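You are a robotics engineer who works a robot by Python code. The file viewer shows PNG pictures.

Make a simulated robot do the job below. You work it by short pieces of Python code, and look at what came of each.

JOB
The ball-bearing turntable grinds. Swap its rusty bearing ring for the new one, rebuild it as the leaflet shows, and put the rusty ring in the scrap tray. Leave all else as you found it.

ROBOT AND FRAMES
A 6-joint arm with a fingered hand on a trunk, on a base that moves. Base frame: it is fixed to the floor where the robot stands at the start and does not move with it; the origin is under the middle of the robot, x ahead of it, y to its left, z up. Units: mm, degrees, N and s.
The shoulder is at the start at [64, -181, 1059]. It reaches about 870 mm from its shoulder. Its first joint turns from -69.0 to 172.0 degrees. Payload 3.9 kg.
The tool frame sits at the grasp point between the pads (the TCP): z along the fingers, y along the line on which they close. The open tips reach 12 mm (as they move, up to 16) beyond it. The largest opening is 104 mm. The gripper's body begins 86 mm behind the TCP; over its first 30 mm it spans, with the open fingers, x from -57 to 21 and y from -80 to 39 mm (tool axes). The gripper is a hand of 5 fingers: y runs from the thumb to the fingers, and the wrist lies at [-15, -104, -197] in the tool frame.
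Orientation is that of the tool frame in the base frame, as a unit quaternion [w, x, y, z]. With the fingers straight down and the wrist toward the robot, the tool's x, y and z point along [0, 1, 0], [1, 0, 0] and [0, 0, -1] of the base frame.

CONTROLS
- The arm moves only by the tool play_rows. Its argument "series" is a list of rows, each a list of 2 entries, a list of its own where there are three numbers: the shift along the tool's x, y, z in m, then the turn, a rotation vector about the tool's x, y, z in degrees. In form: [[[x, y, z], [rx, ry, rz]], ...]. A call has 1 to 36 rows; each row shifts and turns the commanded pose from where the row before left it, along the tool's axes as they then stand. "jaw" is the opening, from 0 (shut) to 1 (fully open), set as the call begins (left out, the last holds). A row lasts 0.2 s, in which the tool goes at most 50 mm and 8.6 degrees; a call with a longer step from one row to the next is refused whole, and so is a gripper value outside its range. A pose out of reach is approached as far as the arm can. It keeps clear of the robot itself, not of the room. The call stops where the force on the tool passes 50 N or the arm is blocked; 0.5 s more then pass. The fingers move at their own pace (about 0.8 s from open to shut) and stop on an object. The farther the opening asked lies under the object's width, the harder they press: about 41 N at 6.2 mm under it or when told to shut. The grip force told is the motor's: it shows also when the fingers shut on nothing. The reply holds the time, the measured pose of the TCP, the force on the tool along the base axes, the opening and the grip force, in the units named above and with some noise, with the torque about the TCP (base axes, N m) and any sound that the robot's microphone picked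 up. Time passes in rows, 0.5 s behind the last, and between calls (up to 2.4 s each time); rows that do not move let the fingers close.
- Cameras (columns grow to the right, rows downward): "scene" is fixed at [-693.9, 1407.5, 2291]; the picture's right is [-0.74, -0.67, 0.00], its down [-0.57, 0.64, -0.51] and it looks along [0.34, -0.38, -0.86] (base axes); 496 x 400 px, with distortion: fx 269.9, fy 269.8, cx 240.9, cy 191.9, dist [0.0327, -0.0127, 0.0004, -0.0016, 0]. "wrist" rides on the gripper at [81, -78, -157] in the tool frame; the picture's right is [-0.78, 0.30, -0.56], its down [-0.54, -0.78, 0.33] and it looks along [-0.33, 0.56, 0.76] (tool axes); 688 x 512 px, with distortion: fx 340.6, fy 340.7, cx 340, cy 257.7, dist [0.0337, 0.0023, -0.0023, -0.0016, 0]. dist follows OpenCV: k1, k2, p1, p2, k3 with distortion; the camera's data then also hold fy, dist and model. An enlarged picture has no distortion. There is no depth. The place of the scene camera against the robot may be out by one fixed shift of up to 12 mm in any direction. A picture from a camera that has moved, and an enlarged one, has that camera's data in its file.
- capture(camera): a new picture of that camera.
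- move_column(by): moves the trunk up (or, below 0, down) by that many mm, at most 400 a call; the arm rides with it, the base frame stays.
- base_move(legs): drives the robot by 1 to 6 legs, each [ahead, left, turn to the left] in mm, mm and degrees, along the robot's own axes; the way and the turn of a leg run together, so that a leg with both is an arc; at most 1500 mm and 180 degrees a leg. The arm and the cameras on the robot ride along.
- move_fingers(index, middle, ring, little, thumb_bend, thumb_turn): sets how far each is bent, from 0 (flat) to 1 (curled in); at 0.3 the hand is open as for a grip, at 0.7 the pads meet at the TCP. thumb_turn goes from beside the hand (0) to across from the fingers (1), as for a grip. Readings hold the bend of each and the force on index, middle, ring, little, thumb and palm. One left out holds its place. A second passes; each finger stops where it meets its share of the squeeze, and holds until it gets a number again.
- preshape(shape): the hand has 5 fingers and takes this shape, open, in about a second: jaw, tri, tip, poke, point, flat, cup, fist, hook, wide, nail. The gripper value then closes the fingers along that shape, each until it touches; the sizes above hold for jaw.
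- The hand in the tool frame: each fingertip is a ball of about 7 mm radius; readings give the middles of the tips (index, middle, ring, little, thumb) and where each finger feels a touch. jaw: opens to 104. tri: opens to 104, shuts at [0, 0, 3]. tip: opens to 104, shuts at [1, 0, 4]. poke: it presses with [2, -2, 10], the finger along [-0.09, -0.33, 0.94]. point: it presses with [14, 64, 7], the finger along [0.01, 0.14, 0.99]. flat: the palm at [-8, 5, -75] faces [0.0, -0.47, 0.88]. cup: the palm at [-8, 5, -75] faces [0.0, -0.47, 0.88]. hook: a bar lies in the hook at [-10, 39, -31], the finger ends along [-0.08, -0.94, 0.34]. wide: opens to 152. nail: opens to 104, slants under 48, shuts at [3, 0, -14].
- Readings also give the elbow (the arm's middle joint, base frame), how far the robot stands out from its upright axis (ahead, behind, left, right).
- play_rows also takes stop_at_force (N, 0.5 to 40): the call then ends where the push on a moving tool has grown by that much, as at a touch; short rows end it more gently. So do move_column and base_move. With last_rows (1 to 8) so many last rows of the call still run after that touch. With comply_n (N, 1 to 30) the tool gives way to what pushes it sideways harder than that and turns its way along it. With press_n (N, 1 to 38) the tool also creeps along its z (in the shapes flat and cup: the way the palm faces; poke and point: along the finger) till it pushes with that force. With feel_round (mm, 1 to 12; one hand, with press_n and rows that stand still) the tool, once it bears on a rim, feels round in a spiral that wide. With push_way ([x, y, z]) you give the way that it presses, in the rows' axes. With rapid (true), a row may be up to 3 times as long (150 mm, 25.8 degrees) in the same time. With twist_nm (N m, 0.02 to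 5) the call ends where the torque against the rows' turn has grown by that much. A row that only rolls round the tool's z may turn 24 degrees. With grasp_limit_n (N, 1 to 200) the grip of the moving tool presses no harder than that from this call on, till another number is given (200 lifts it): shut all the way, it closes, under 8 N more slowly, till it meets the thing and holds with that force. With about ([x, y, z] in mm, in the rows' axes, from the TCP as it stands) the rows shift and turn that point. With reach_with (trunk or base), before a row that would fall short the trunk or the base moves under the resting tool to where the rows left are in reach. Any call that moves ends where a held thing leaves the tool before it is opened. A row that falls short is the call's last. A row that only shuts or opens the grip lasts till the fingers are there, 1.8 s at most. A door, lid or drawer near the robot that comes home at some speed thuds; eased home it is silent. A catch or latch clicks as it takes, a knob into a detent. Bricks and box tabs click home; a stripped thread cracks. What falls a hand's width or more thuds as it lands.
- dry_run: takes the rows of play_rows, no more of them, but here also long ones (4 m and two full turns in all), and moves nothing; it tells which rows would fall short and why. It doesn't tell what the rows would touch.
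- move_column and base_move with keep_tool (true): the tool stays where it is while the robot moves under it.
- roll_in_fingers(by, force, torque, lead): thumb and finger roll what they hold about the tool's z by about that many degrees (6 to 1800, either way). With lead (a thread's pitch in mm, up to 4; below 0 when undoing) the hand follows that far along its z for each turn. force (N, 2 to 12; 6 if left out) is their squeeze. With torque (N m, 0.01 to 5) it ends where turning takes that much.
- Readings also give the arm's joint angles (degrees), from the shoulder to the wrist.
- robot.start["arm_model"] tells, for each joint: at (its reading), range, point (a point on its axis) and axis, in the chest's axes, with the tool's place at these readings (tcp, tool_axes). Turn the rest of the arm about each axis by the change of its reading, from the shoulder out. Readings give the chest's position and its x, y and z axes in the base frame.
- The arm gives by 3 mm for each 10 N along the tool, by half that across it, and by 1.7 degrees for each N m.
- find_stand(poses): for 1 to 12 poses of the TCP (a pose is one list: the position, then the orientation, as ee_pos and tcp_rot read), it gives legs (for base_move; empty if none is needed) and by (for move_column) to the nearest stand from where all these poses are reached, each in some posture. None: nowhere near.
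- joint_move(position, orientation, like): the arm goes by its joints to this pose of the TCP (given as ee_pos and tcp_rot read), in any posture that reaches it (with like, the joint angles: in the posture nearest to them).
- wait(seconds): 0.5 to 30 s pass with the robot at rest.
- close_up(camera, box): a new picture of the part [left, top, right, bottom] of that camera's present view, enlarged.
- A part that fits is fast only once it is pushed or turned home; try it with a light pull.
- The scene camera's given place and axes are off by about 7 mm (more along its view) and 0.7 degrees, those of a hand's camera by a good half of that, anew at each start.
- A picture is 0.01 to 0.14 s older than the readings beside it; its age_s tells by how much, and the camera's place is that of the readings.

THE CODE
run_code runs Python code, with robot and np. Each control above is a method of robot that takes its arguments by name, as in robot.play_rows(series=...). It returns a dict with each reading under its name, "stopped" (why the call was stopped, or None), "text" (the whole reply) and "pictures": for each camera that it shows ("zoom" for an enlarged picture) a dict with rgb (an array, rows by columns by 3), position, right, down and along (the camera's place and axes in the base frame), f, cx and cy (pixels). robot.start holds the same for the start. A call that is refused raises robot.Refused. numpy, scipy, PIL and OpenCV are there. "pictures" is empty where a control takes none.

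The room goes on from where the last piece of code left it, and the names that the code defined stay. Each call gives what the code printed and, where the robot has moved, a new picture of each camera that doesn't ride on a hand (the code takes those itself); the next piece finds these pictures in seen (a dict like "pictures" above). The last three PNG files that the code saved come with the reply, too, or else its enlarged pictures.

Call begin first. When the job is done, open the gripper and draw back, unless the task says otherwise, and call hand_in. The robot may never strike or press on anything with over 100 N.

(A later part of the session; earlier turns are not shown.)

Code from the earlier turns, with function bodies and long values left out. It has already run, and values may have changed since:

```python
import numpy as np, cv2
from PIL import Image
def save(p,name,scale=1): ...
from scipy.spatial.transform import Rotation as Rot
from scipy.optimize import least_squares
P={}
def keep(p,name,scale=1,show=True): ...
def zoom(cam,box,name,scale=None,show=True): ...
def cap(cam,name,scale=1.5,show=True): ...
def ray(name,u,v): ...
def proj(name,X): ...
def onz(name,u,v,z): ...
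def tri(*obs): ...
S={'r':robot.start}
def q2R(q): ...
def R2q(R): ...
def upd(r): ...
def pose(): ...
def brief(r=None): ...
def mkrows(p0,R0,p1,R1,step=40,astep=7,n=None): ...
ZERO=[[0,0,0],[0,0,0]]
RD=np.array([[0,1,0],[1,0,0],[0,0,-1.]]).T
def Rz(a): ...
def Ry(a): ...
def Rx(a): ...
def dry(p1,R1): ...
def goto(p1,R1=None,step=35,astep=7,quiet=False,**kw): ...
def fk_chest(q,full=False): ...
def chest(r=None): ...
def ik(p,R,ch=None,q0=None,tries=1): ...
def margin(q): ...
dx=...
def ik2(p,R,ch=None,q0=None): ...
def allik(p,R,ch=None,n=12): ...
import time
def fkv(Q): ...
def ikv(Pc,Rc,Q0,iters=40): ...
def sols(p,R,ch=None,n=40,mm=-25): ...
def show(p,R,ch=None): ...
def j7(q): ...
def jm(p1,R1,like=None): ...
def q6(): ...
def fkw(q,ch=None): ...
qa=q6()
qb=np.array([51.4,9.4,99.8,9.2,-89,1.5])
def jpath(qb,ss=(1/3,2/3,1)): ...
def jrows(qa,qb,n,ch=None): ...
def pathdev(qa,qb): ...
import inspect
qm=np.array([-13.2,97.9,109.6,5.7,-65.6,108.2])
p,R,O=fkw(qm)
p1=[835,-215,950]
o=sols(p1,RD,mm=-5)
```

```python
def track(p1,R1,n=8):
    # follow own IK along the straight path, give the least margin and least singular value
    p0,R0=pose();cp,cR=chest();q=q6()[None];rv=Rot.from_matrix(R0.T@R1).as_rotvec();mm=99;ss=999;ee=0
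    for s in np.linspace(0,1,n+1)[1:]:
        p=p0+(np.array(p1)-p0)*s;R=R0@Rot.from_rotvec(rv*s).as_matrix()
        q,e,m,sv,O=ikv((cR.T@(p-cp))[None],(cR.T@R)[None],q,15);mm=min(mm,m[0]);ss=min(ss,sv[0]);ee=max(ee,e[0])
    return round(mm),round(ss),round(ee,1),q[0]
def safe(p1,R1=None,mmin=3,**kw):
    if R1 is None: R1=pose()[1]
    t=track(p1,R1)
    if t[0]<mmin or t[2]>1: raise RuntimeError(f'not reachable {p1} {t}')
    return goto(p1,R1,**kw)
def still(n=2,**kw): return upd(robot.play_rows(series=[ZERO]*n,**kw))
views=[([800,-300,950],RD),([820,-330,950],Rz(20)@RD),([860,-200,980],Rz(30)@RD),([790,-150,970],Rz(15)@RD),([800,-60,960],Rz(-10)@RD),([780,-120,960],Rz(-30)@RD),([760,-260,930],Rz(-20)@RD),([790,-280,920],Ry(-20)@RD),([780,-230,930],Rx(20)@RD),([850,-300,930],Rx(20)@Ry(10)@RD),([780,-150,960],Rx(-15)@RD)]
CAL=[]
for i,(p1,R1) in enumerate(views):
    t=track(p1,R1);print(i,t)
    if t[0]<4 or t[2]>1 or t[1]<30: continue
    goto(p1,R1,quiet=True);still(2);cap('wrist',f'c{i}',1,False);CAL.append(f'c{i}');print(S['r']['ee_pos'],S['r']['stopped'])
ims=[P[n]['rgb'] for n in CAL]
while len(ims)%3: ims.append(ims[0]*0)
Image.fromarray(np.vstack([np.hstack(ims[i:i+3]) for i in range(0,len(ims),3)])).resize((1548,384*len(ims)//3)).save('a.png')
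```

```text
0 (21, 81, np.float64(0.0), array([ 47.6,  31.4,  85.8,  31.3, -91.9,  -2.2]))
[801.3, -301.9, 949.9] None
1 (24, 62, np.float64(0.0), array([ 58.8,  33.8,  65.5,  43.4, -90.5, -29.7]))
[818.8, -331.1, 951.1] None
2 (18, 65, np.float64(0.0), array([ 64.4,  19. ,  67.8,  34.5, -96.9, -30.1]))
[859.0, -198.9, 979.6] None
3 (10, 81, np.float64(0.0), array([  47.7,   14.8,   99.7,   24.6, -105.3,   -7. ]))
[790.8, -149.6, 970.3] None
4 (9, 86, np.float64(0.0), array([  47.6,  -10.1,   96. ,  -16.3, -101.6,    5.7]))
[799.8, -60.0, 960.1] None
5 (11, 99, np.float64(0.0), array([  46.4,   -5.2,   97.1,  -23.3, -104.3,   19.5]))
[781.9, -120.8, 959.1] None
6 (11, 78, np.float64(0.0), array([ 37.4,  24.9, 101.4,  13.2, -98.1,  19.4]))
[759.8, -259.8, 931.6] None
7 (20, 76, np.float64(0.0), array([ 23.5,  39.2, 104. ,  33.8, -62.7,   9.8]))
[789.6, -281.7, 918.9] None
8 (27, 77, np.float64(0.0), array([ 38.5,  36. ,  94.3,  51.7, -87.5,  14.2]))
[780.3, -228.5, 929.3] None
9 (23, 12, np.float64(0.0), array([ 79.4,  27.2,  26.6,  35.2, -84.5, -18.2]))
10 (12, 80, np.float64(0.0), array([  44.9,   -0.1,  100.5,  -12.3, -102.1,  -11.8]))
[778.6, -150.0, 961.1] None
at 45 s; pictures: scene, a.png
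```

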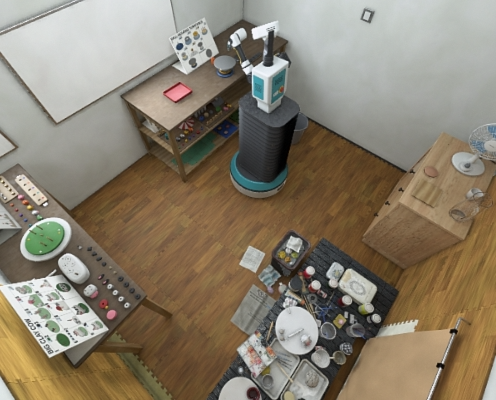

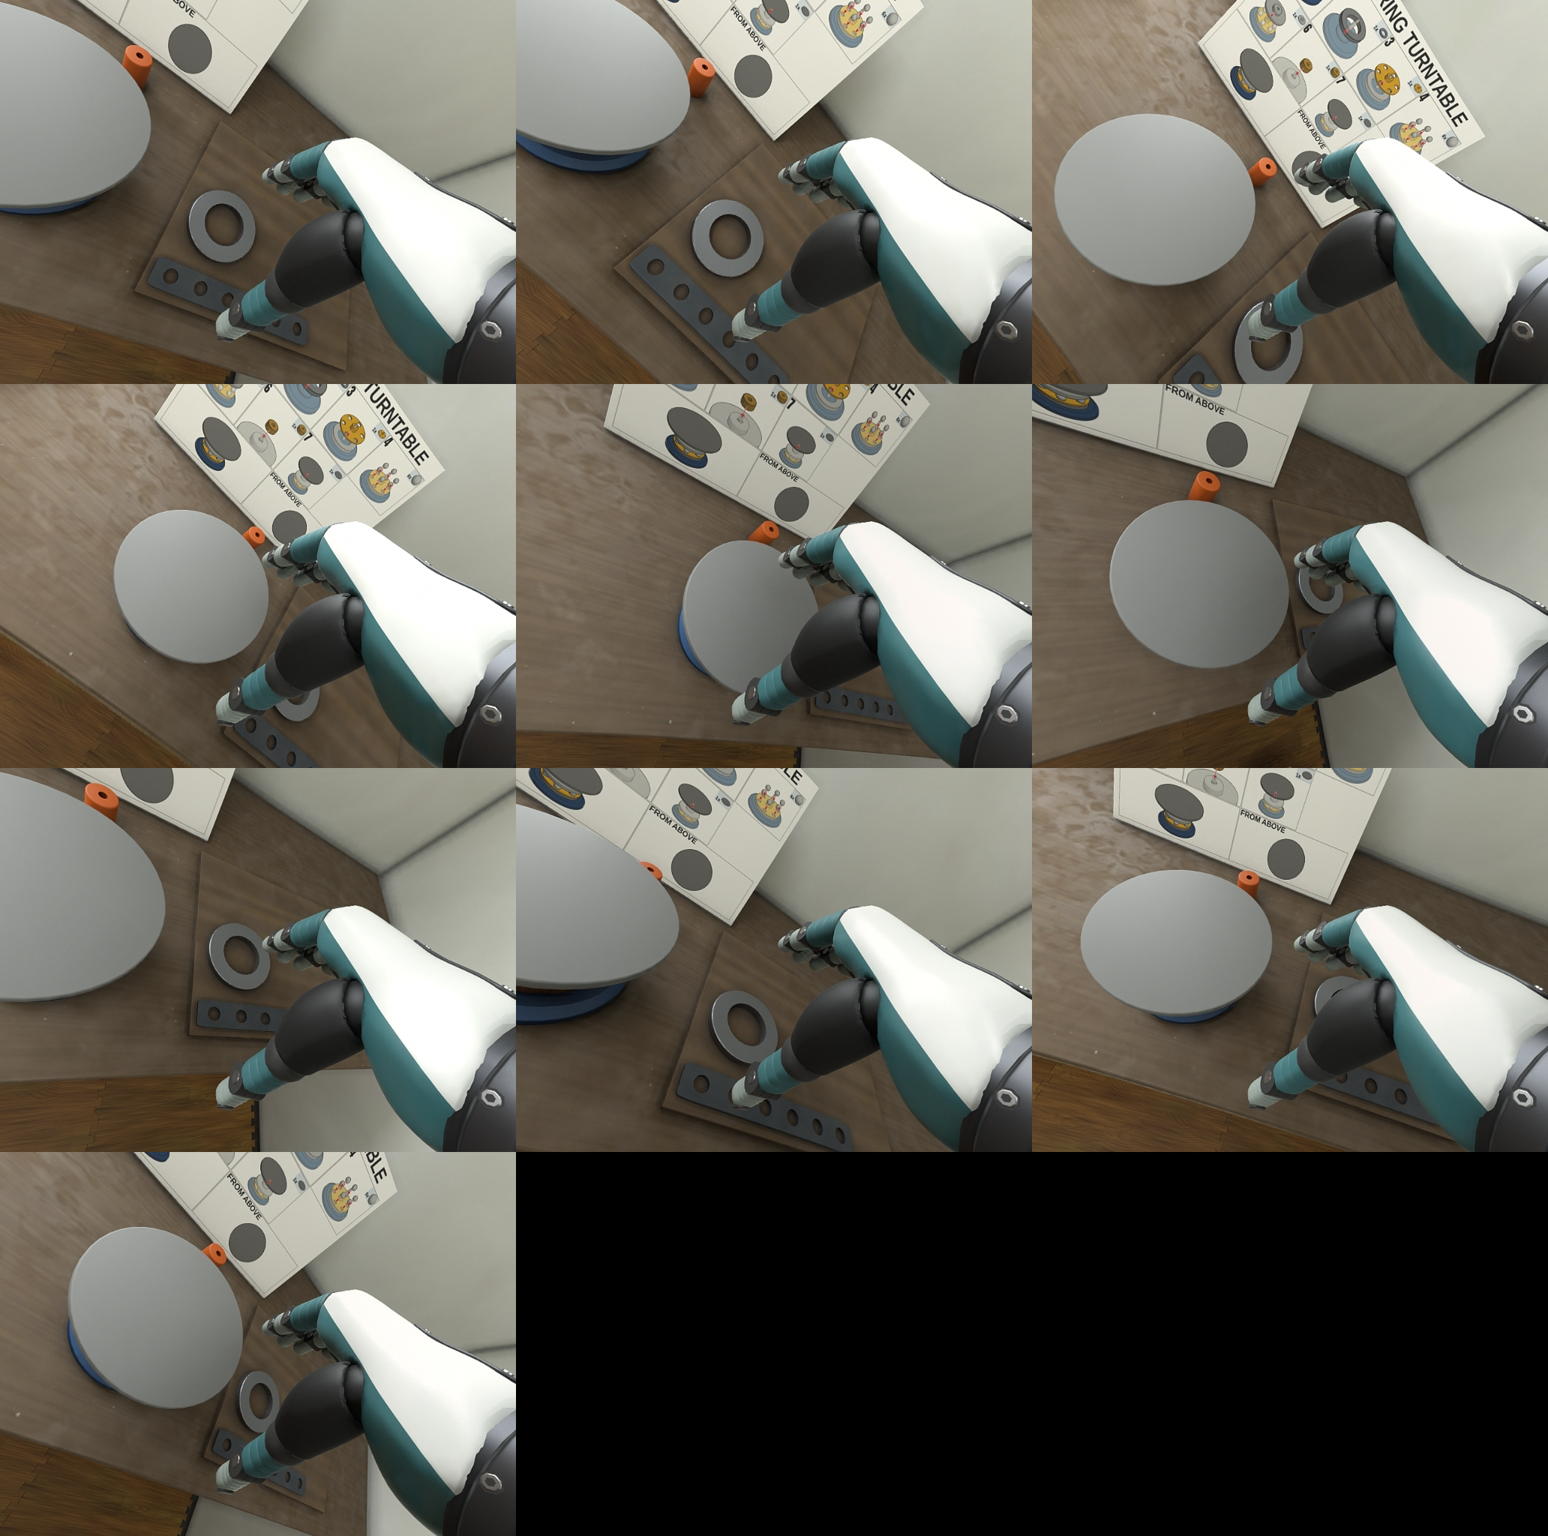

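```python
names=CAL+['w2','w3','w5','w6']
mask=np.full((512,688),255,np.uint8)
cv2.fillPoly(mask,[(np.array([[515,345],[570,295],[660,265],[730,265],[850,335],[1032,440],[1032,768],[860,768],[715,570],[600,640],[540,670],[440,700],[420,650],[460,580],[520,555],[560,470],[600,430],[540,390]])/1.5).astype(np.int32)],0)
sift=cv2.SIFT_create(contrastThreshold=0.015)
F={}
for n in names:
    g=cv2.cvtColor(P[n]['rgb'],cv2.COLOR_RGB2GRAY)
    k,d=sift.detectAndCompute(g,mask);p=P[n]
    uv=np.array([x.pt for x in k])-0.25
    K=np.array([[p['f'],0,p['cx']],[0,p['fy'],p['cy']],[0,0,1]])
    xn=cv2.undistortPoints(uv[:,None],K,p['dist'])[:,0]
    F[n]=(xn,d)
def camT(n):
    p=P[n];R=np.array([p['right'],p['down'],p['along']]).T;U,_,Vt=np.linalg.svd(R);return p['position'],U@Vt
bf=cv2.BFMatcher();par={}
def find(a):
    while par.setdefault(a,a)!=a: a=par[a]
    return a
for i,a in enumerate(names):
    for b in names[i+1:]:
        ms=[m for m,n2 in bf.knnMatch(F[a][1],F[b][1],k=2) if m.distance<0.72*n2.distance]
        pa,Ra=camT(a);pb,Rb=camT(b)
        for m in ms:
            da=Ra@np.r_[F[a][0][m.queryIdx],1];db=Rb@np.r_[F[b][0][m.trainIdx],1]
            nn=np.cross(pb-pa,da);nn/=np.linalg.norm(nn)
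            if abs(nn@db)/np.linalg.norm(db)<0.02: par[find((a,m.queryIdx))]=find((b,m.trainIdx))
tr={}
for k in list(par): tr.setdefault(find(k),[]).append(k)
T=[]
for t in tr.values():
    if len(t)<3 or len({a for a,_ in t})<len(t): continue
    A=np.zeros((3,3));b=np.zeros(3)
    for a,j in t:
        o,R=camT(a);d=R@np.r_[F[a][0][j],1];d/=np.linalg.norm(d);M=np.eye(3)-np.outer(d,d);A+=M;b+=M@o
    X=np.linalg.solve(A,b);e=[]
    for a,j in t:
        o,R=camT(a);c=R.T@(X-o);e.append(np.linalg.norm(c[:2]/c[2]-F[a][0][j])*340 if c[2]>50 else 99)
    if max(e)<7: T.append((t,X,np.mean(e)))
print(len(T),np.mean([t[2] for t in T]),{n:sum(any(a==n for a,_ in t[0]) for t in T) for n in names})
oi=np.array([names.index(a) for t in T for a,j in t[0]]);pi=np.array([k for k,t in enumerate(T) for _ in t[0]]);ob=np.array([F[a][0][j] for t in T for a,j in t[0]])
C0=np.array([camT(n)[0] for n in names]);R0s=np.array([camT(n)[1] for n in names]);nv=len(names)
def cams(x):
    dR=Rot.from_rotvec(np.radians(x[3:6])).as_matrix();v=x[6:6+6*nv].reshape(nv,6)
    return C0+R0s@x[:3]+v[:,:3],Rot.from_rotvec(np.radians(v[:,3:])).as_matrix()@R0s@dR,v
def res(x):
    C,Rs,v=cams(x);X=x[6+6*nv:].reshape(-1,3)
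    c=np.einsum('nij,ni->nj',Rs[oi],X[pi]-C[oi])
    e=((c[:,:2]/c[:,2:]-ob)*340/0.4).ravel(); e=np.sign(e)*np.sqrt(2*(np.sqrt(1+e*e)-1))
    return np.r_[e,(v[:,:3]/0.4).ravel(),(v[:,3:]/0.1).ravel(),x[:3]/4,x[3:6]/0.5]
x0=np.r_[np.zeros(6+6*nv),np.array([t[1] for t in T]).ravel()]
from scipy.sparse import lil_matrix
m=len(res(x0));sp=lil_matrix((m,len(x0)),dtype=int)
for k in range(len(oi)):
    for rr in (2*k,2*k+1):
        sp[rr,:6]=1;sp[rr,6+6*oi[k]:12+6*oi[k]]=1;sp[rr,6+6*nv+3*pi[k]:9+6*nv+3*pi[k]]=1
sp[2*len(oi):,:6+6*nv]=1
t=time.time();s=least_squares(res,x0,jac_sparsity=sp,x_scale='jac',max_nfev=60);print(time.time()-t,s.cost,len(oi))
np.set_printoptions(precision=2)
print(s.x[:6]);print(cams(s.x)[2]);print(np.median(np.abs(s.fun[:2*len(oi)]))*0.4)
```

```text
345 0.8235303693352062 {'c0': 35, 'c1': 82, 'c2': 207, 'c3': 221, 'c4': 163, 'c5': 36, 'c6': 26, 'c7': 86, 'c8': 120, 'c10': 105, 'w2': 147, 'w3': 102, 'w5': 117, 'w6': 102}
6.794029235839844 1135.1257830254142 1549
[-3.3   3.71  3.78  0.12  0.    0.42]
[[-0.1  -0.45  0.03  0.09  0.09  0.01]
 [ 0.74 -0.11  0.18  0.04 -0.03 -0.05]
 [-0.28  0.16  0.07  0.01 -0.06 -0.  ]
 [-0.34 -0.1  -0.01  0.01 -0.02 -0.01]
 [-0.13 -0.02 -0.04 -0.02 -0.07  0.  ]
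 [ 0.1  -0.06 -0.36  0.03  0.05 -0.14]
 [-0.16  0.15  0.13 -0.01 -0.01  0.09]
 [ 0.4   0.38 -0.33  0.13  0.05  0.02]
 [-0.48  0.02  0.53 -0.01 -0.07 -0.04]
 [-0.59  0.18  0.16 -0.05 -0.    0.04]
 [ 0.29  0.04 -0.05  0.02 -0.01  0.01]
 [ 0.   -0.25 -0.03 -0.23  0.11  0.  ]
 [-0.22 -0.09  0.25  0.08  0.08 -0.08]
 [ 0.75  0.13 -0.52 -0.02 -0.11  0.03]]
0.11676416657524157
at 45 s; pictures: none, as the robot has not moved
```

```python
from scipy.optimize._numdiff import approx_derivative, group_columns
from scipy.sparse.linalg import spsolve
import scipy.sparse as sps
grp=group_columns(sp.tocsr())
x=s.x.copy();lam=1e-6
for it in range(25):
    f=res(x);J=approx_derivative(res,x,sparsity=(sp.tocsr(),grp),abs_step=1e-4,method='2-point').tocsc()
    H=(J.T@J).tocsc()
    while True:
        dx=-spsolve(H+lam*sps.diags(H.diagonal()),J.T@f)
        if (res(x+dx)**2).sum()<(f**2).sum() or lam>1: break
        lam*=10
    x=x+dx;lam=max(lam/10,1e-9)
print((res(x)**2).sum()/2,x[:6],np.sqrt(np.diag(np.linalg.inv(H.toarray()))[:6]))
DC=x[:3].copy();DRc=Rot.from_rotvec(np.radians(x[3:6])).as_matrix()
Cc,Rc_,_=cams(x)
def setcam(p,C,R): p['position']=C;p['right'],p['down'],p['along']=R.T
for i,n in enumerate(names): setcam(P[n],Cc[i],Rc_[i])
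def fixcam(p):
    R=np.array([p['right'],p['down'],p['along']]).T;U,_,Vt=np.linalg.svd(R);R=U@Vt
    setcam(p,p['position']+R@DC,R@DRc)
for n in ('w0','w1'): fixcam(P[n])
def zoom(cam,box,name,scale=None,show=True):
    r=robot.close_up(camera=cam,box=[int(round(b)) for b in box]); p=r['pictures']['zoom']
    if scale is None: scale=2 if cam=='scene' else 1.5
    q=keep(p,name,scale,show)
    if cam=='wrist': fixcam(q)
    return q
def cap(cam,name,scale=1.5,show=True):
    r=robot.capture(camera=cam); q=keep(r['pictures'][cam],name,scale,show)
    if cam=='wrist': fixcam(q)
    return q
def circ(c,r,n=90,R=None):
    a=np.linspace(0,2*np.pi,n,endpoint=False);X=np.c_[r*np.cos(a),r*np.sin(a),0*a]
    return np.array(c,float)+(X if R is None else X@R.T)
def draw(name,curves=(),marks=(),balls=(),out=None,crop=None):
    p=P[name];s=p['scale']
    im=cv2.resize(p['rgb'],None,fx=s,fy=s,interpolation=cv2.INTER_CUBIC).copy()
    cols=[(255,0,0),(0,255,0),(0,160,255),(255,0,255),(255,255,0),(0,255,255)]
    for i,c in enumerate(curves):
        for u,v in proj(name,c):
            if abs(u)<5000 and abs(v)<5000: cv2.circle(im,(int(round(u*16)),int(round(v*16))),14,cols[i%6],-1,cv2.LINE_AA,4)
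    for X in marks:
        u,v=proj(name,X)[0];cv2.drawMarker(im,(int(round(u)),int(round(v))),(255,0,0),cv2.MARKER_CROSS,12,1)
    for X,r in balls:
        d=np.array(X)-p['position'];d/=np.linalg.norm(d);a=np.cross(d,[0.3,0.1,1]);a/=np.linalg.norm(a)
        for u,v in proj(name,circ(X,r,28,np.array([a,np.cross(d,a),d]).T)): cv2.circle(im,(int(round(u*16)),int(round(v*16))),12,(255,0,0),-1,cv2.LINE_AA,4)
    if crop: im=im[crop[1]:crop[3],crop[0]:crop[2]]
    if out is not False: Image.fromarray(im).save((out or name)+'.png')
    return im
def tips():
    p,R=pose();return np.array(S['r']['fingertips'])@R.T+p
zoom('wrist',[250,190,450,480],'t',1.5,False);draw('t',balls=[(x,7) for x in tips()])
print(S['r']['fingertips'])
```

```text
1135.125747354065 [-3.3   3.71  3.78  0.12  0.    0.42] [0.51 0.54 0.74 0.08 0.08 0.08]
[[6.6, 57.7, 2.4], [-11.6, 58.8, 4.0], [-28.0, 58.3, -0.2], [-43.5, 56.5, -19.2], [0.5, -59.0, 2.0]]
at 45 s; pictures: t.png
```

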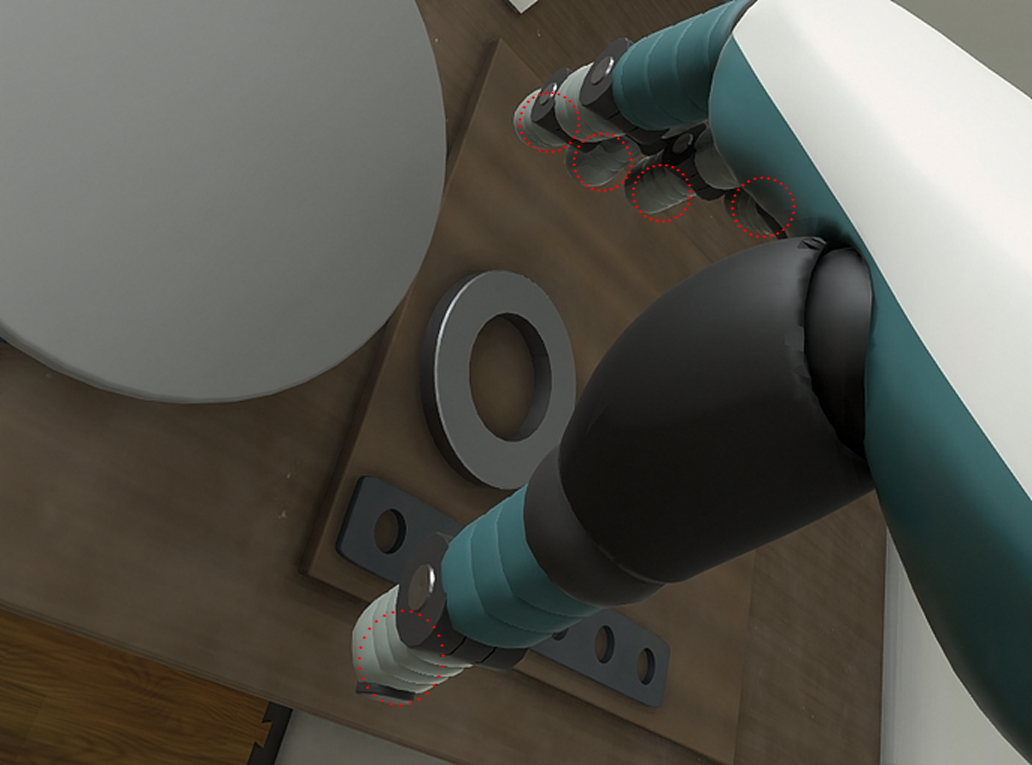

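```python
from scipy.ndimage import map_coordinates, gaussian_filter
def edgepts(name,X,Xo,w,usemask=False,minmag=3):
    p=P[name];s=p['scale']
    if 'sm' not in p: p['sm']=[gaussian_filter(p['rgb'][...,k].astype(float),0.7) for k in range(3)]
    uv=(proj(name,X)+.5)/s-.5;uo=(proj(name,Xo)+.5)/s-.5
    tg=np.roll(uv,-1,0)-np.roll(uv,1,0);nr=np.c_[tg[:,1],-tg[:,0]];nr/=np.linalg.norm(nr,axis=1)[:,None]+1e-9
    ts=np.arange(-w,w+.01,0.25);G=uv[:,None]+nr[:,None]*ts[None,:,None]
    I=np.stack([map_coordinates(c,[G[...,1],G[...,0]],order=1,mode='nearest') for c in p['sm']],-1)
    g=np.linalg.norm(I[:,4:]-I[:,:-4],axis=-1);k=g.argmax(1);mag=g.max(1)
    E=uv+nr*ts[2:-2][k][:,None];H,W=p['rgb'].shape[:2]
    ok=(mag>minmag)&(k>0)&(k<g.shape[1]-1)&(E[:,0]>3)&(E[:,0]<W-3)&(E[:,1]>3)&(E[:,1]<H-3)
    if usemask and 'dist' in p: ok&=mask[np.clip(E[:,1].astype(int),0,511),np.clip(E[:,0].astype(int),0,687)]>0
    return E,nr,ok
def fitcirc(ns,c,r,ws=(8,4,2.5),fixz=False,fixr=False,usemask=True,arc=None,n=120,verbose=True):
    x=np.r_[c,r].astype(float);free=[0,1]+([] if fixz else [2])+([] if fixr else [3])
    for w in ws:
        D=[]
        for nm in ns:
            X=circ(x[:3],x[3],n);E,nr,ok=edgepts(nm,X,X,w,usemask)
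            if arc is not None:
                v=P[nm]['position'][:2]-x[:2];v/=np.linalg.norm(v);cs=(X[:,:2]-x[:2])@v/x[3]
                ok&=(cs>arc[0])&(cs<arc[1])
            D.append((nm,E,nr,ok))
        def f(y):
            z=x.copy();z[free]=y;X=circ(z[:3],z[3],n)
            return np.concatenate([(((proj(nm,X)+.5)/P[nm]['scale']-.5-E)*nr).sum(1)[ok] for nm,E,nr,ok in D])
        s=least_squares(f,x[free],loss='cauchy',f_scale=max(0.5,w/6));x[free]=s.x
    if verbose: print(x,'n',len(s.fun),'med',round(float(np.median(np.abs(s.fun))),2))
    return x
pl=fitcirc(['c2','c3','c5','c8','c10','w6','w2'],[848,-97,860],93,ws=(20,10,5,2.5),arc=(-1.1,0.3))
print(tri(('c0',298,300),('c1',283,317),('w5',385,591)))
X0=tri(('c0',298,300),('c1',283,317),('w5',385,591))[0]
ri=fitcirc(['c0','c1','c6','c7','w5'],X0,29,ws=(5,3,2))
ro=fitcirc(['c0','c1','c6','c7','w5'],ri[:3],49,ws=(5,3,2),arc=(-1.1,0))
hs=[tri(('w5',a,b),('w6',c,d))[0] for a,b,c,d in [(394,734,495,683),(447,727,544,701),(494,721,590,718),(535,715,632,733),(571,711,671,748)]]
hs=[2*hs[0]-hs[1]]+hs
print(np.array(hs))
HS=np.array([fitcirc(['c0','c1','c6','c7','c8','w5','w6','c3','c10'],h,8,ws=(3,2),n=30) for h in hs])
draw('w5',[circ(pl[:3],pl[3]),circ(ri[:3],ri[3]),circ(ro[:3],ro[3])]+[circ(h[:3],h[3],16) for h in HS],out='a')
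zoom('scene',[205,38,275,84],'s1b',2,False)
```

```text
[ 853.04 -105.56  854.92   94.15] n 467 med 0.24
(array([ 884.8 , -336.24,  766.12]), array([1.48, 1.45, 0.52]))
[ 881.5  -333.92  779.42   31.55] n 600 med 0.25
[ 881.06 -333.59  779.64   53.16] n 258 med 0.24
[[ 788.36 -297.94  771.  ]
 [ 790.18 -340.49  769.99]
 [ 792.   -383.05  768.97]
 [ 793.88 -426.58  767.96]
 [ 796.38 -470.67  766.12]
 [ 797.79 -512.24  766.69]]
[ 788.53 -298.35  771.92    9.14] n 182 med 0.28
[ 790.12 -340.06  771.93    9.1 ] n 169 med 0.28
[ 791.77 -381.78  772.06    9.04] n 198 med 0.25
[ 793.55 -423.55  772.09    9.02] n 138 med 0.25
[ 795.31 -465.16  772.24    8.96] n 139 med 0.28
[ 797.21 -507.07  772.05    8.96] n 155 med 0.25
at 45 s; pictures: a.png
```

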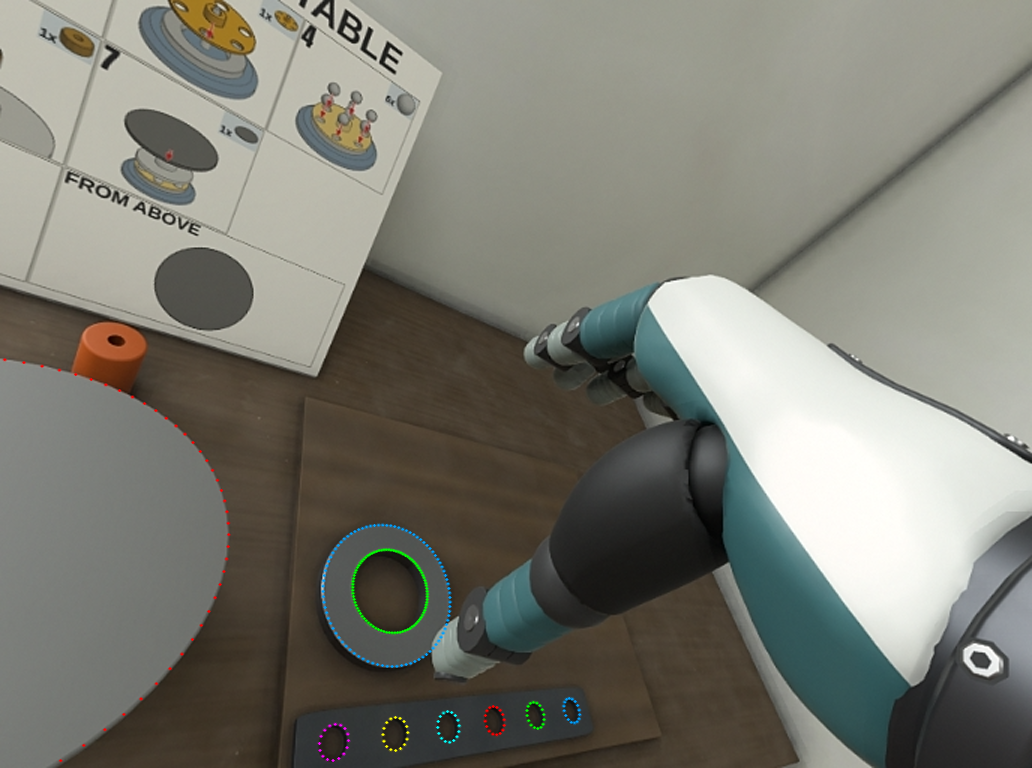

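```python
PC=np.array([853.0,-105.6])
safe([790,-100,1000],RD)
RH=Ry(-90)@RD
for p1 in ([720,-100,980],[700,-100,940],[680,-100,900],[700,-100,851],[780,-105,851]):
    o=[x for x in sols(p1,RH,mm=0) if abs(x[0][3])<60]
    print(p1,[(x[0],x[3]) for x in o],[pathdev(q6(),x[0]) for x in o]); dry(p1,RH)
# table height from matched points
X=x[6+6*nv:].reshape(-1,3) if len(x)>100 else None
Xs=np.array([tri(('c0',*a),('w5',*b))[0] for a,b in [((291,163),(305,398))]]);print(Xs)
```

```text
t 45.9 pos [789.7, -99.2, 997.7] q [-0.002, 0.706, 0.708, -0.003] F [0.2, 0.1, 0.3] T [-0.02, 0.01, -0.02] w 103.8 gf 0.1 ff [0.0, 0.0, 0.0, 0.1, 0.0, 0.0]  
[720, -100, 980] [(array([ -2.17,   0.55, 110.72,   0.99,  23.57,  -0.44]), array([220.7 , -53.94, 834.66]))] [(83, 32)]
would fall short: row 9, 10 (row 9: the arm would meet the robot's body; short by 7.0 mm and 9.0 degrees; another posture of the arm reaches the last pose; with reach_with the robot looks for a place from which the rows are in reach)
fingertips at the last pose, as now bent (base frame): [[724.0, -95.0, 1039.0], [725.0, -112.0, 1040.0], [721.0, -129.0, 1040.0], [702.0, -144.0, 1038.0], [724.0, -101.0, 922.0]]
[700, -100, 940] [(array([ -6.09,   0.5 , 106.75,   0.74,  31.46,  -0.22]), array([198.02, -53.63, 836.27]))] [(97, 17)]
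would fall short: row 8, 9, 10 (row 8: the arm would meet the robot's body; short by 13.0 mm and 12.0 degrees; another posture of the arm reaches the last pose; with reach_with the robot looks for a place from which the rows are in reach)
fingertips at the last pose, as now bent (base frame): [[704.0, -95.0, 999.0], [705.0, -112.0, 1000.0], [701.0, -129.0, 1000.0], [682.0, -143.0, 998.0], [704.0, -101.0, 882.0]]
[680, -100, 900] [(array([ -9.03,   0.45, 101.69,   0.57,  39.45,  -0.08]), array([181.14, -53.32, 838.49]))] [(114, 8)]
would fall short: row 7, 8, 9, 10 (row 7: the arm would meet the robot's body; short by 15.0 mm and 10.0 degrees; the last pose is in reach with the trunk moved by -50.0 mm; with reach_with the robot looks for a place from which the rows are in reach)
fingertips at the last pose, as now bent (base frame): [[684.0, -94.0, 959.0], [685.0, -111.0, 960.0], [681.0, -128.0, 960.0], [662.0, -143.0, 958.0], [684.0, -100.0, 842.0]]
[700, -100, 851] [(array([-3.78,  0.35, 87.61,  0.35, 48.28,  0.09]), array([211.4 , -52.76, 835.12]))] [(130, 0)]
would fall short: row 7, 8, 9, 10 (row 7: the arm would meet the robot's body; short by 18.0 mm and 10.0 degrees; the last pose is in reach with the trunk moved by -100.0 mm; with reach_with the robot looks for a place from which the rows are in reach)
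fingertips at the last pose, as now bent (base frame): [[705.0, -94.0, 910.0], [706.0, -111.0, 911.0], [702.0, -128.0, 911.0], [682.0, -143.0, 909.0], [704.0, -100.0, 793.0]]
[780, -105, 851] [(array([10.4 ,  0.92, 72.42,  0.65, 49.3 ,  0.43]), array([293.26, -56.1 , 839.97]))] [(126, 0)]
every row is in reach
fingertips at the last pose, as now bent (base frame): [[785.0, -100.0, 910.0], [785.0, -117.0, 911.0], [781.0, -134.0, 911.0], [762.0, -149.0, 909.0], [784.0, -106.0, 793.0]]
[[1051.53 -255.31  767.74]]
at 46 s; pictures: scene
```

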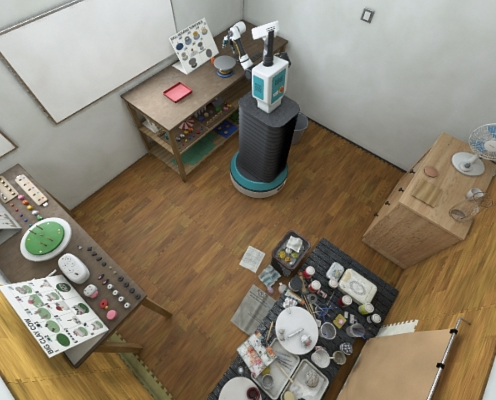

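```python
r=upd(robot.base_move(legs=[[-90,0,0]]));brief();print(r['robot x, y, heading'])
safe([700,-100,1020],Ry(-25)@RD)
r=upd(robot.move_column(by=-80));brief();print(r['joint angles'],r['chest position'])
for p1 in ([700,-100,940],[680,-100,900],[700,-100,851],[780,-105,851],[780,-105,930]):
    o=[x for x in sols(p1,RH,mm=0) if abs(x[0][3])<60]
    print(p1,[(x[0],x[3]) for x in o],[pathdev(q6(),x[0]) for x in o]); dry(p1,RH)
```

```text
t 47.7 pos [702.7, -100.0, 997.4] q [-0.002, 0.706, 0.708, -0.003] F [0.5, 0.1, 0.0] T [-0.01, 0.0, -0.01] w 103.8 gf 0.1 ff [0.1, 0.1, 0.1, 0.1, 0.0, 0.0]  
[116.5, 131.7, 0.2]
t 49.1 pos [699.6, -100.4, 1019.5] q [0.152, 0.69, 0.691, 0.154] F [0.2, 0.0, -0.5] T [0.01, 0.01, 0.0] w 103.8 gf 0.1 ff [0.0, 0.0, 0.0, 0.1, 0.0, 0.0]  
t 50.6 pos [698.2, -99.1, 942.2] q [0.154, 0.69, 0.691, 0.152] F [0.1, 0.6, -0.8] T [0.01, -0.01, 0.01] w 103.8 gf 0.0 ff [0.0, 0.1, 0.1, 0.0, 0.0, 0.1]  
[42.0, -0.6, 0.0, 124.1, -0.6, -93.7, -0.6] [130.3, 127.5, 1087.3]
[700, -100, 940] [(array([ 12.43,   0.55, 109.66,   1.3 ,  15.26,  -0.74]), array([209.57, -54.03, 751.77]))] [(55, 0)]
would fall short: row 4, 5, 6, 7 (row 4: the arm would meet the robot's body; short by 0.0 mm and 3.0 degrees; another posture of the arm reaches the last pose; with reach_with the robot looks for a place from which the rows are in reach)
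fingertips at the last pose, as now bent (base frame): [[703.0, -95.0, 996.0], [704.0, -112.0, 997.0], [700.0, -129.0, 997.0], [681.0, -144.0, 995.0], [703.0, -100.0, 879.0]]
[680, -100, 900] [(array([  7.56,   0.51, 107.22,   0.93,  22.57,  -0.4 ]), array([181.43, -53.82, 749.4 ]))] [(61, 0)]
would fall short: row 4, 5, 6, 7 (row 4: the arm would meet the robot's body; short by 7.0 mm and 10.0 degrees; another posture of the arm reaches the last pose; with reach_with the robot looks for a place from which the rows are in reach)
fingertips at the last pose, as now bent (base frame): [[684.0, -95.0, 957.0], [685.0, -112.0, 957.0], [681.0, -129.0, 957.0], [662.0, -143.0, 955.0], [683.0, -100.0, 839.0]]
[700, -100, 851] [(array([10.44,  0.4 , 94.81,  0.51, 32.09, -0.04]), array([198.1 , -53.18, 750.51]))] [(76, 0)]
would fall short: row 4, 5, 6, 7 (row 4: the arm would meet the robot's body; short by 15.0 mm and 11.0 degrees; the last pose is in reach with the trunk moved by -50.0 mm; with reach_with the robot looks for a place from which the rows are in reach)
fingertips at the last pose, as now bent (base frame): [[704.0, -95.0, 908.0], [705.0, -112.0, 909.0], [701.0, -129.0, 908.0], [682.0, -143.0, 906.0], [703.0, -100.0, 791.0]]
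[780, -105, 851] [(array([24.8 ,  0.98, 77.01,  0.7 , 35.54,  0.4 ]), array([279.18, -56.53, 768.44]))] [(69, 0)]
would fall short: row 5, 6, 7 (row 5: the arm would meet the robot's body; short by 12.0 mm and 7.0 degrees; another posture of the arm reaches the last pose; with reach_with the robot looks for a place from which the rows are in reach)
fingertips at the last pose, as now bent (base frame): [[784.0, -100.0, 908.0], [785.0, -117.0, 909.0], [781.0, -134.0, 909.0], [762.0, -148.0, 907.0], [783.0, -105.0, 791.0]]
[780, -105, 930] [(array([25.54,  1.19, 90.99,  1.33, 20.82, -0.07]), array([283.2 , -57.77, 769.93]))] [(30, 0)]
every row is in reach
fingertips at the last pose, as now bent (base frame): [[783.0, -100.0, 987.0], [784.0, -117.0, 988.0], [780.0, -134.0, 988.0], [761.0, -149.0, 986.0], [783.0, -105.0, 870.0]]
at 51 s; pictures: scene
```

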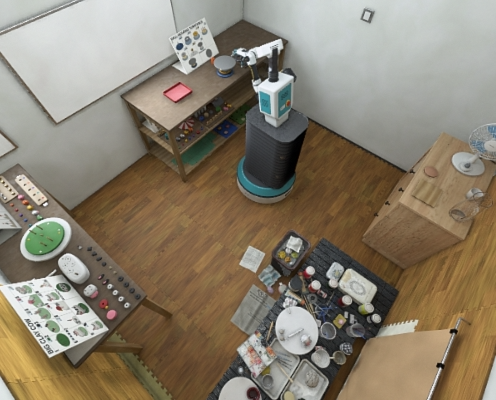

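```python
p1=[715,-100,930]
o=[x for x in sols(p1,RH,mm=0) if abs(x[0][3])<60];print(o,pathdev(q6(),o[0][0]))
qa=q6()
for s in np.linspace(0,1,7):
    p,R,O=fkw(qa+(o[0][0]-qa)*s);print(p,p+R@[0,-59,9],p+R@[0,59,11])
print(robot.find_stand(poses=[p1+R2q(RH),[780,-105,851]+R2q(RH),[700,-105,851]+R2q(RH),[780,-105,920]+R2q(RH)])['text'])
```

```text
[(array([ 14.52,   0.5 , 105.23,   0.99,  17.6 ,  -0.46]), np.float64(23.49605071874268), np.float64(54.472183764977544), array([221.56, -53.75, 753.52]))] (51, 0)
[696.37 -95.95 944.54] [646.73 -96.17 911.41] [754.48 -95.82 959.55]
[730.85 -96.33 942.6 ] [688.32 -96.69 900.74] [785.1  -96.08 968.26]
[753.69 -96.6  941.56] [719.78 -97.03 892.45] [802.16 -96.25 976.95]
[763.94 -96.94 940.6 ] [739.85 -97.37 886.  ] [804.9  -96.57 984.46]
[760.99 -97.55 938.88] [747.59 -97.88 880.73] [792.98 -97.23 989.66]
[744.62 -98.54 935.6 ] [742.37 -98.72 875.96] [766.5  -98.35 991.48]
[714.96 -99.97 930.01] [723.96 -99.97 871.01] [725.96 -99.97 989.01]
legs: [[0.0, 0.0, 15.0]]
by: 0.0
at 51 s; pictures: scene
```

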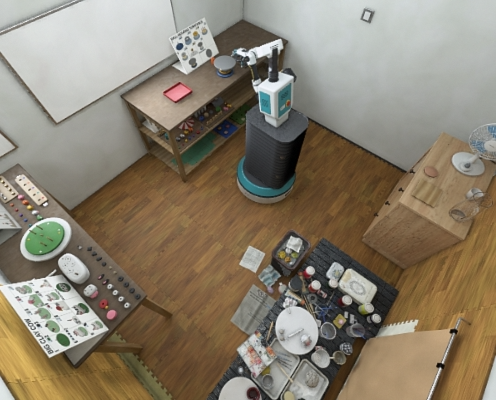

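```python
safe([690,-150,980])
r=upd(robot.base_move(legs=[[-25,70,0]]));brief();print(r['robot x, y, heading'])
p1=[705,-110,930]
print(robot.find_stand(poses=[p1+R2q(RH),[780,-105,851]+R2q(RH),[700,-105,851]+R2q(RH),[780,-105,920]+R2q(RH)])['text'])
for pp in (p1,[780,-105,851],[700,-105,851],[780,-105,920]): print(pp);show(pp,RH)
o=[x for x in sols(p1,RH,mm=0) if abs(x[0][3])<80];print(pathdev(q6(),o[0][0]),q6())
qa=q6()
for s in np.linspace(0,1,7):
    p,R,O=fkw(qa+(o[0][0]-qa)*s);print(p,p+R@[0,-59,9],p+R@[0,59,11])
dry(p1,RH);
```

```text
t 51.5 pos [690.4, -150.7, 979.4] q [0.154, 0.69, 0.691, 0.152] F [0.1, -0.6, 0.2] T [0.0, -0.01, 0.02] w 103.8 gf 0.1 ff [0.0, 0.0, 0.0, 0.0, 0.0, 0.1]  
t 53.0 pos [664.6, -80.3, 979.1] q [0.154, 0.69, 0.691, 0.152] F [0.4, -0.3, 0.3] T [-0.02, 0.01, 0.0] w 103.8 gf 0.0 ff [0.0, 0.0, 0.0, 0.1, 0.0, 0.0]  
[81.6, 195.3, -0.1]
legs: []
by: -100.0
[705, -110, 930]
   [ 15.96  16.17 102.53  25.68  19.64 -10.39] m 39 sv 27 elbow [203.55 -74.56 769.97]
[780, -105, 851]
   [31.09  9.07 65.72  3.96 40.4   5.77] m 32 sv 60 elbow [286.46 -34.56 788.31]
[700, -105, 851]
   [15.1  11.69 87.5  11.02 34.7   0.91] m 35 sv 61 elbow [199.35 -49.5  762.85]
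   [  15.66   28.76   79.96 -157.16  -40.73 -172.59] m -1 sv 75 elbow [ 199.32 -141.59  797.37]
[780, -105, 920]
   [30.36 10.6  79.91  6.89 26.95  4.07] m 34 sv 52 elbow [282.14 -43.27 787.92]
   [  30.76   26.81   74.97 -165.34  -30.72 -166.76] m -1 sv 66 elbow [ 273.75 -131.65  817.12]
(68, 0) [ 44.9  16.1 125.8  14.2 -97.2   9.1]
[663.76 -78.19 983.13] [614.09 -78.41 950.03] [721.88 -78.1  998.1 ]
[703.76 -68.24 976.56] [661.12 -72.04 934.97] [ 758.    -63.74 1001.86]
[731.54 -61.99 970.07] [697.65 -67.24 921.22] [ 779.79  -55.19 1005.11]
[746.21 -62.08 963.13] [722.32 -66.92 908.65] [ 786.79  -55.1  1006.8 ]
[747.1  -70.14 954.83] [733.98 -73.36 896.7 ] [ 778.68  -64.76 1005.59]
[733.58 -86.5  944.1 ] [731.57 -87.79 884.46] [ 755.18  -83.75 1000.02]
[ 705.05 -110.01  929.99] [ 714.05 -110.01  870.99] [ 716.05 -110.01  988.99]
would fall short: row 6, 7 (row 6: the arm can't take that pose from this posture; short by 11.0 mm and 11.0 degrees; another posture of the arm reaches the last pose; with reach_with the robot looks for a place from which the rows are in reach)
fingertips at the last pose, as now bent (base frame): [[709.0, -105.0, 988.0], [710.0, -122.0, 989.0], [706.0, -139.0, 989.0], [687.0, -154.0, 987.0], [708.0, -111.0, 871.0]]
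at 53 s; pictures: scene
```

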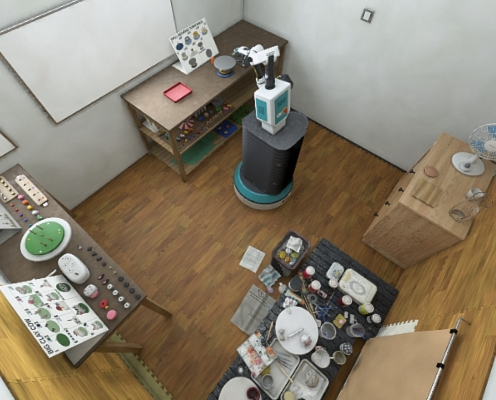

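```python
try:
    jm(p1,RH,o[0][0])
except robot.Refused as e: print(e)
still(2)
cap('wrist','w7')
for pp in ([700,-105,851],[780,-105,920],[780,-105,851]): dry(pp,RH)
```

```text
it found no way there; nothing moved
would fall short: row 5, 6, 7 (row 5: the arm can't take that pose from this posture; short by 11.0 mm and 5.0 degrees; another posture of the arm reaches the last pose; with reach_with the robot looks for a place from which the rows are in reach)
fingertips at the last pose, as now bent (base frame): [[704.0, -100.0, 908.0], [705.0, -117.0, 909.0], [701.0, -134.0, 909.0], [682.0, -149.0, 907.0], [703.0, -106.0, 791.0]]
would fall short: row 6, 7 (row 6: the arm can't take that pose from this posture; short by 17.0 mm and 9.0 degrees; another posture of the arm reaches the last pose; with reach_with the robot looks for a place from which the rows are in reach)
fingertips at the last pose, as now bent (base frame): [[784.0, -100.0, 978.0], [785.0, -117.0, 979.0], [781.0, -134.0, 979.0], [762.0, -149.0, 977.0], [783.0, -106.0, 861.0]]
would fall short: row 5, 6, 7 (row 5: the arm can't take that pose from this posture; short by 8.0 mm and 3.0 degrees; another posture of the arm reaches the last pose; with reach_with the robot looks for a place from which the rows are in reach)
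fingertips at the last pose, as now bent (base frame): [[784.0, -100.0, 909.0], [785.0, -117.0, 910.0], [781.0, -134.0, 910.0], [762.0, -149.0, 908.0], [783.0, -106.0, 792.0]]
at 54 s; pictures: scene, w7.png
```

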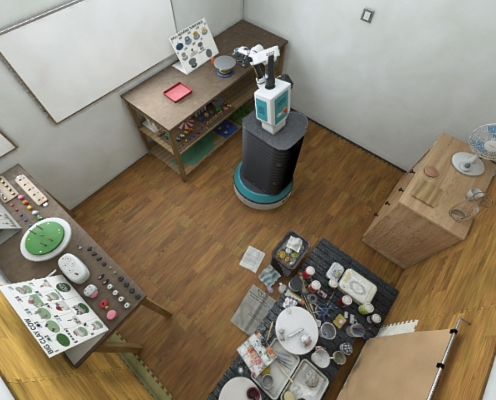

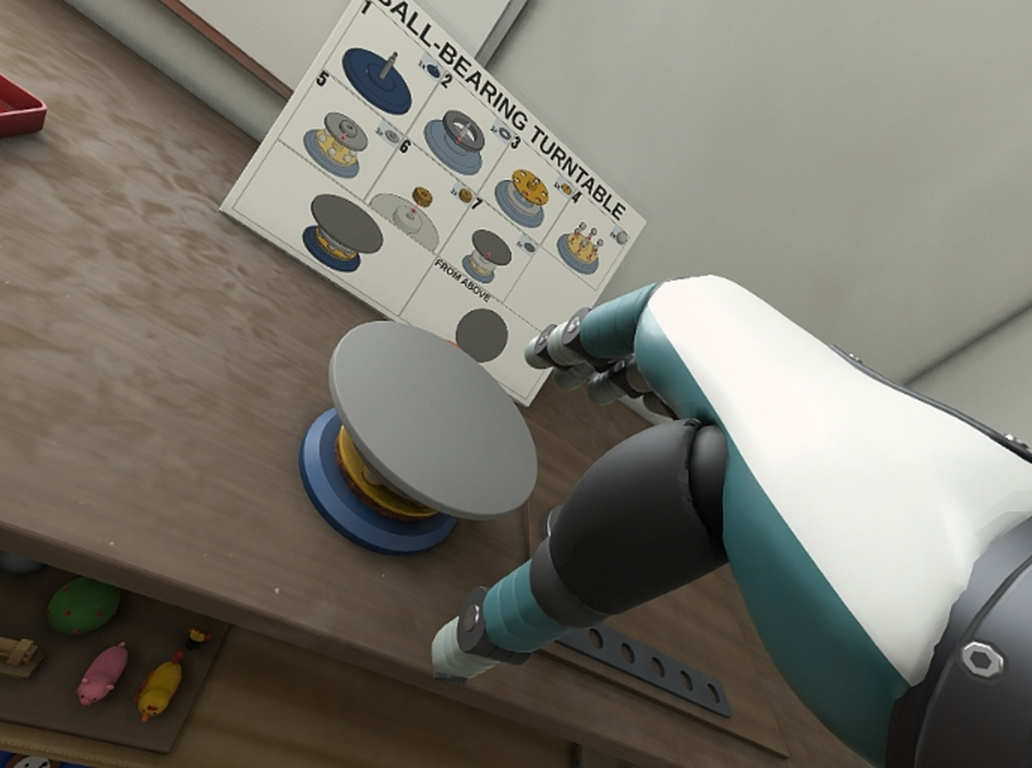

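```python
fitcirc(['w7'],pl[:3],pl[3],fixz=True,fixr=True,arc=(-1.1,0.1))
def seqrows(way,step=35,astep=7):
    p0,R0=pose();rows=[]
    for p1,R1 in way:
        rows+=mkrows(p0,R0,p1,R1,step,astep);p0,R0=np.array(p1,float),R1
    return rows
def dryseq(way): 
    r=robot.dry_run(series=seqrows(way,60,10));print(r['text'].split('\n')[0]);return r
for yy in (-30,-35,-40):
    show([760,yy,960],Ry(-45)@RD)
    dryseq([([760,yy,960],Ry(-45)@RD),([760,yy,950],RH),([720,yy,900],RH),([700,-105,880],RH),([700,-105,851],RH),([780,-105,851],RH),([780,-105,920],RH)])
```

```text
[ 854.94 -105.72  854.92   94.15] n 60 med 0.2
   [ 40.12  -0.07 111.39  -0.03 -59.15  -0.01] m 23 sv 90 elbow [333.21  16.71 808.46]
   [  40.3    26.87  107.04 -159.78   53.6  -170.51] m 1 sv 81 elbow [ 316.17 -133.23  840.16]
would fall short: row 11, 12, 13, 14 (row 11: the arm would meet the robot's body; short by 34.0 mm and 0.0 degrees; another posture of the arm reaches the last pose; with reach_with the robot looks for a place from which the rows are in reach)
   [ 40.04   1.08 111.38   0.79 -59.06   0.49] m 24 sv 90 elbow [332.81  10.04 808.27]
   [  40.24   27.85  106.68 -158.96   53.11 -170.32] m 2 sv 80 elbow [ 314.63 -138.24  842.23]
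would fall short: row 11, 12, 13, 14 (row 11: the arm would meet the robot's body; short by 36.0 mm and 0.0 degrees; another posture of the arm reaches the last pose; with reach_with the robot looks for a place from which the rows are in reach)
   [ 39.96   2.24 111.36   1.61 -58.95   0.98] m 25 sv 90 elbow [332.32   3.38 808.17]
   [  40.18   28.81  106.31 -158.14   52.61 -170.17] m 2 sv 79 elbow [ 313.05 -143.15  844.35]
   [-35.08 151.19 106.34 -21.77 -52.25 170.18] m -4 sv 77 elbow [ 370.45 -142.74 1263.18]
would fall short: row 11, 12, 13, 14 (row 11: the arm would meet the robot's body; short by 36.0 mm and 0.0 degrees; another posture of the arm reaches the last pose; with reach_with the robot looks for a place from which the rows are in reach)
at 54 s; pictures: scene
```

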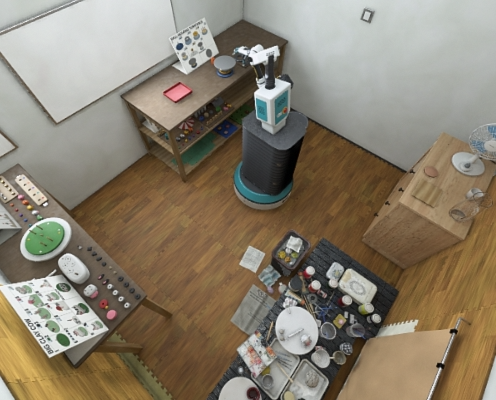

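```python
r=upd(robot.move_column(by=80));brief();print(r['joint angles'],r['chest position'],r['robot x, y, heading'])
r=upd(robot.base_move(legs=[[70,0,0]]));brief();print(r['robot x, y, heading'],r['chest position'])
for pp in ([715,-105,851],[780,-105,851],[780,-105,920],[715,-105,920]): print(pp);show(pp,RH)
for yy in (-30,):
    show([790,yy,980],Ry(-45)@RD)
    dryseq([([790,yy,980],Ry(-45)@RD),([780,yy,960],RH),([770,-105,950],RH),([715,-105,930],RH),([715,-105,851],RH),([780,-105,851],RH),([780,-105,920],RH)])
```

```text
t 55.1 pos [666.3, -82.0, 1056.6] q [0.155, 0.69, 0.691, 0.15] F [-0.2, 0.1, 0.1] T [0.01, 0.01, 0.0] w 103.8 gf 0.1 ff [0.0, 0.0, 0.0, 0.1, 0.0, 0.0]  
[41.6, 13.8, 0.0, 120.4, 12.1, -94.0, 6.5] [82.4, 194.5, 1168.1] [81.6, 195.2, -0.1]
t 57.0 pos [735.0, -83.0, 1059.6] q [0.156, 0.69, 0.69, 0.152] F [0.0, 1.0, -1.1] T [-0.03, 0.02, 0.0] w 103.8 gf 0.1 ff [0.0, 0.0, 0.1, 0.0, 0.0, 0.0]  
[154.3, 194.9, -0.2] [150.8, 194.5, 1168.9]
[715, -105, 851]
   [ 7.63  9.69 74.08  7.12 50.31  3.5 ] m 33 sv 67 elbow [232.29 -39.38 841.65]
   [   8.09   24.77   68.54 -163.19  -54.23 -169.06] m 1 sv 73 elbow [ 233.56 -122.34  867.78]
[780, -105, 851]
   [21.05  8.21 56.65  3.63 54.34  5.6 ] m 31 sv 55 elbow [306.8  -31.01 859.4 ]
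[780, -105, 920]
   [16.9   9.9  75.92  6.66 39.23  3.85] m 33 sv 64 elbow [283.95 -40.61 853.14]
   [  17.32   25.38   70.84 -164.67  -42.92 -168.02] m -1 sv 74 elbow [ 280.53 -125.53  880.33]
[715, -105, 920]
   [ 4.43 12.14 91.31 12.5  36.48 -0.4 ] m 35 sv 63 elbow [214.1 -53.3 842.4]
   [   5.03   29.77   82.88 -154.16  -43.46 -174.81] m -3 sv 76 elbow [ 217.55 -147.96  879.03]
   [ 25.38  -0.1  111.61  -0.02 -49.81  -0.05] m 23 sv 89 elbow [330.85  16.85 865.99]
   [  25.56   27.14  107.73 -162.04   44.81 -168.64] m 2 sv 74 elbow [ 318.99 -134.66  900.71]
would fall short: row 7, 8, 9, 10, 11, 12, 13, 14, 15, 16 (row 7: the arm can't take that pose from this posture; short by 5.0 mm and 10.0 degrees; another posture of the arm reaches the last pose; with reach_with the robot looks for a place from which the rows are in reach)
at 57 s; pictures: scene
```

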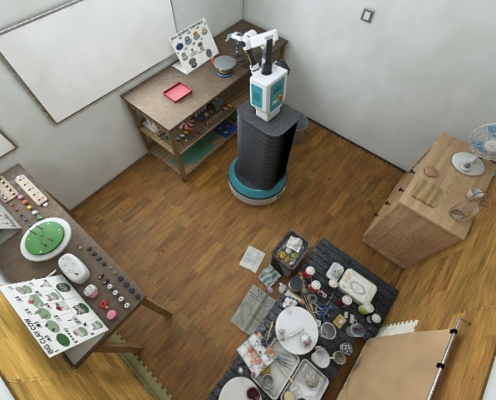

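```python
safe([720,-100,1000],Ry(-35)@RD)
p1=[720,-100,930]
o=[x for x in sols(p1,RH,mm=0) if abs(x[0][3])<80];print(o,pathdev(q6(),o[0][0]),q6())
qa=q6()
for s in np.linspace(0,1,7):
    p,R,O=fkw(qa+(o[0][0]-qa)*s);print(p,p+R@[0,-59,9],p+R@[0,59,11])
try:
    jm(p1,RH,o[0][0])
except robot.Refused as e: print(e)
still(2)
cap('wrist','w7');
```

```text
t 57.8 pos [720.7, -99.9, 999.3] q [0.212, 0.675, 0.674, 0.212] F [-0.6, 0.2, -0.1] T [0.01, 0.01, -0.01] w 103.8 gf 0.0 ff [0.0, 0.0, 0.0, 0.0, 0.1, 0.1]  
[(array([ 5.18, 11.51, 92.61, 12.24, 34.43, -0.87]), np.float64(34.51334678027783), np.float64(62.21356870898113), array([218.01, -49.97, 842.01]))] (53, 0) [ 21.3  22.4 126.   13.1 -68.7  14. ]
[ 717.73  -97.1  1002.77] [674.53 -96.99 961.59] [ 772.39  -97.27 1027.56]
[745.97 -91.14 994.53] [709.76 -92.01 947.1 ] [ 796.05  -89.49 1027.57]
[763.77 -88.31 985.12] [735.59 -89.29 932.52] [ 807.9   -86.01 1025.74]
[770.45 -88.48 974.17] [751.09 -89.06 917.72] [ 807.46  -86.37 1021.37]
[765.52 -91.11 961.4 ] [755.5  -91.15 902.56] [ 794.47  -89.69 1013.95]
[748.71 -95.32 946.66] [748.24 -95.07 886.98] [ 768.9   -94.72 1003.17]
[ 720.02 -100.03  930.  ] [ 729.02 -100.03  871.  ] [ 731.02 -100.03  989.  ]
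it found no way there; nothing moved
at 58 s; pictures: scene, w7.png
```

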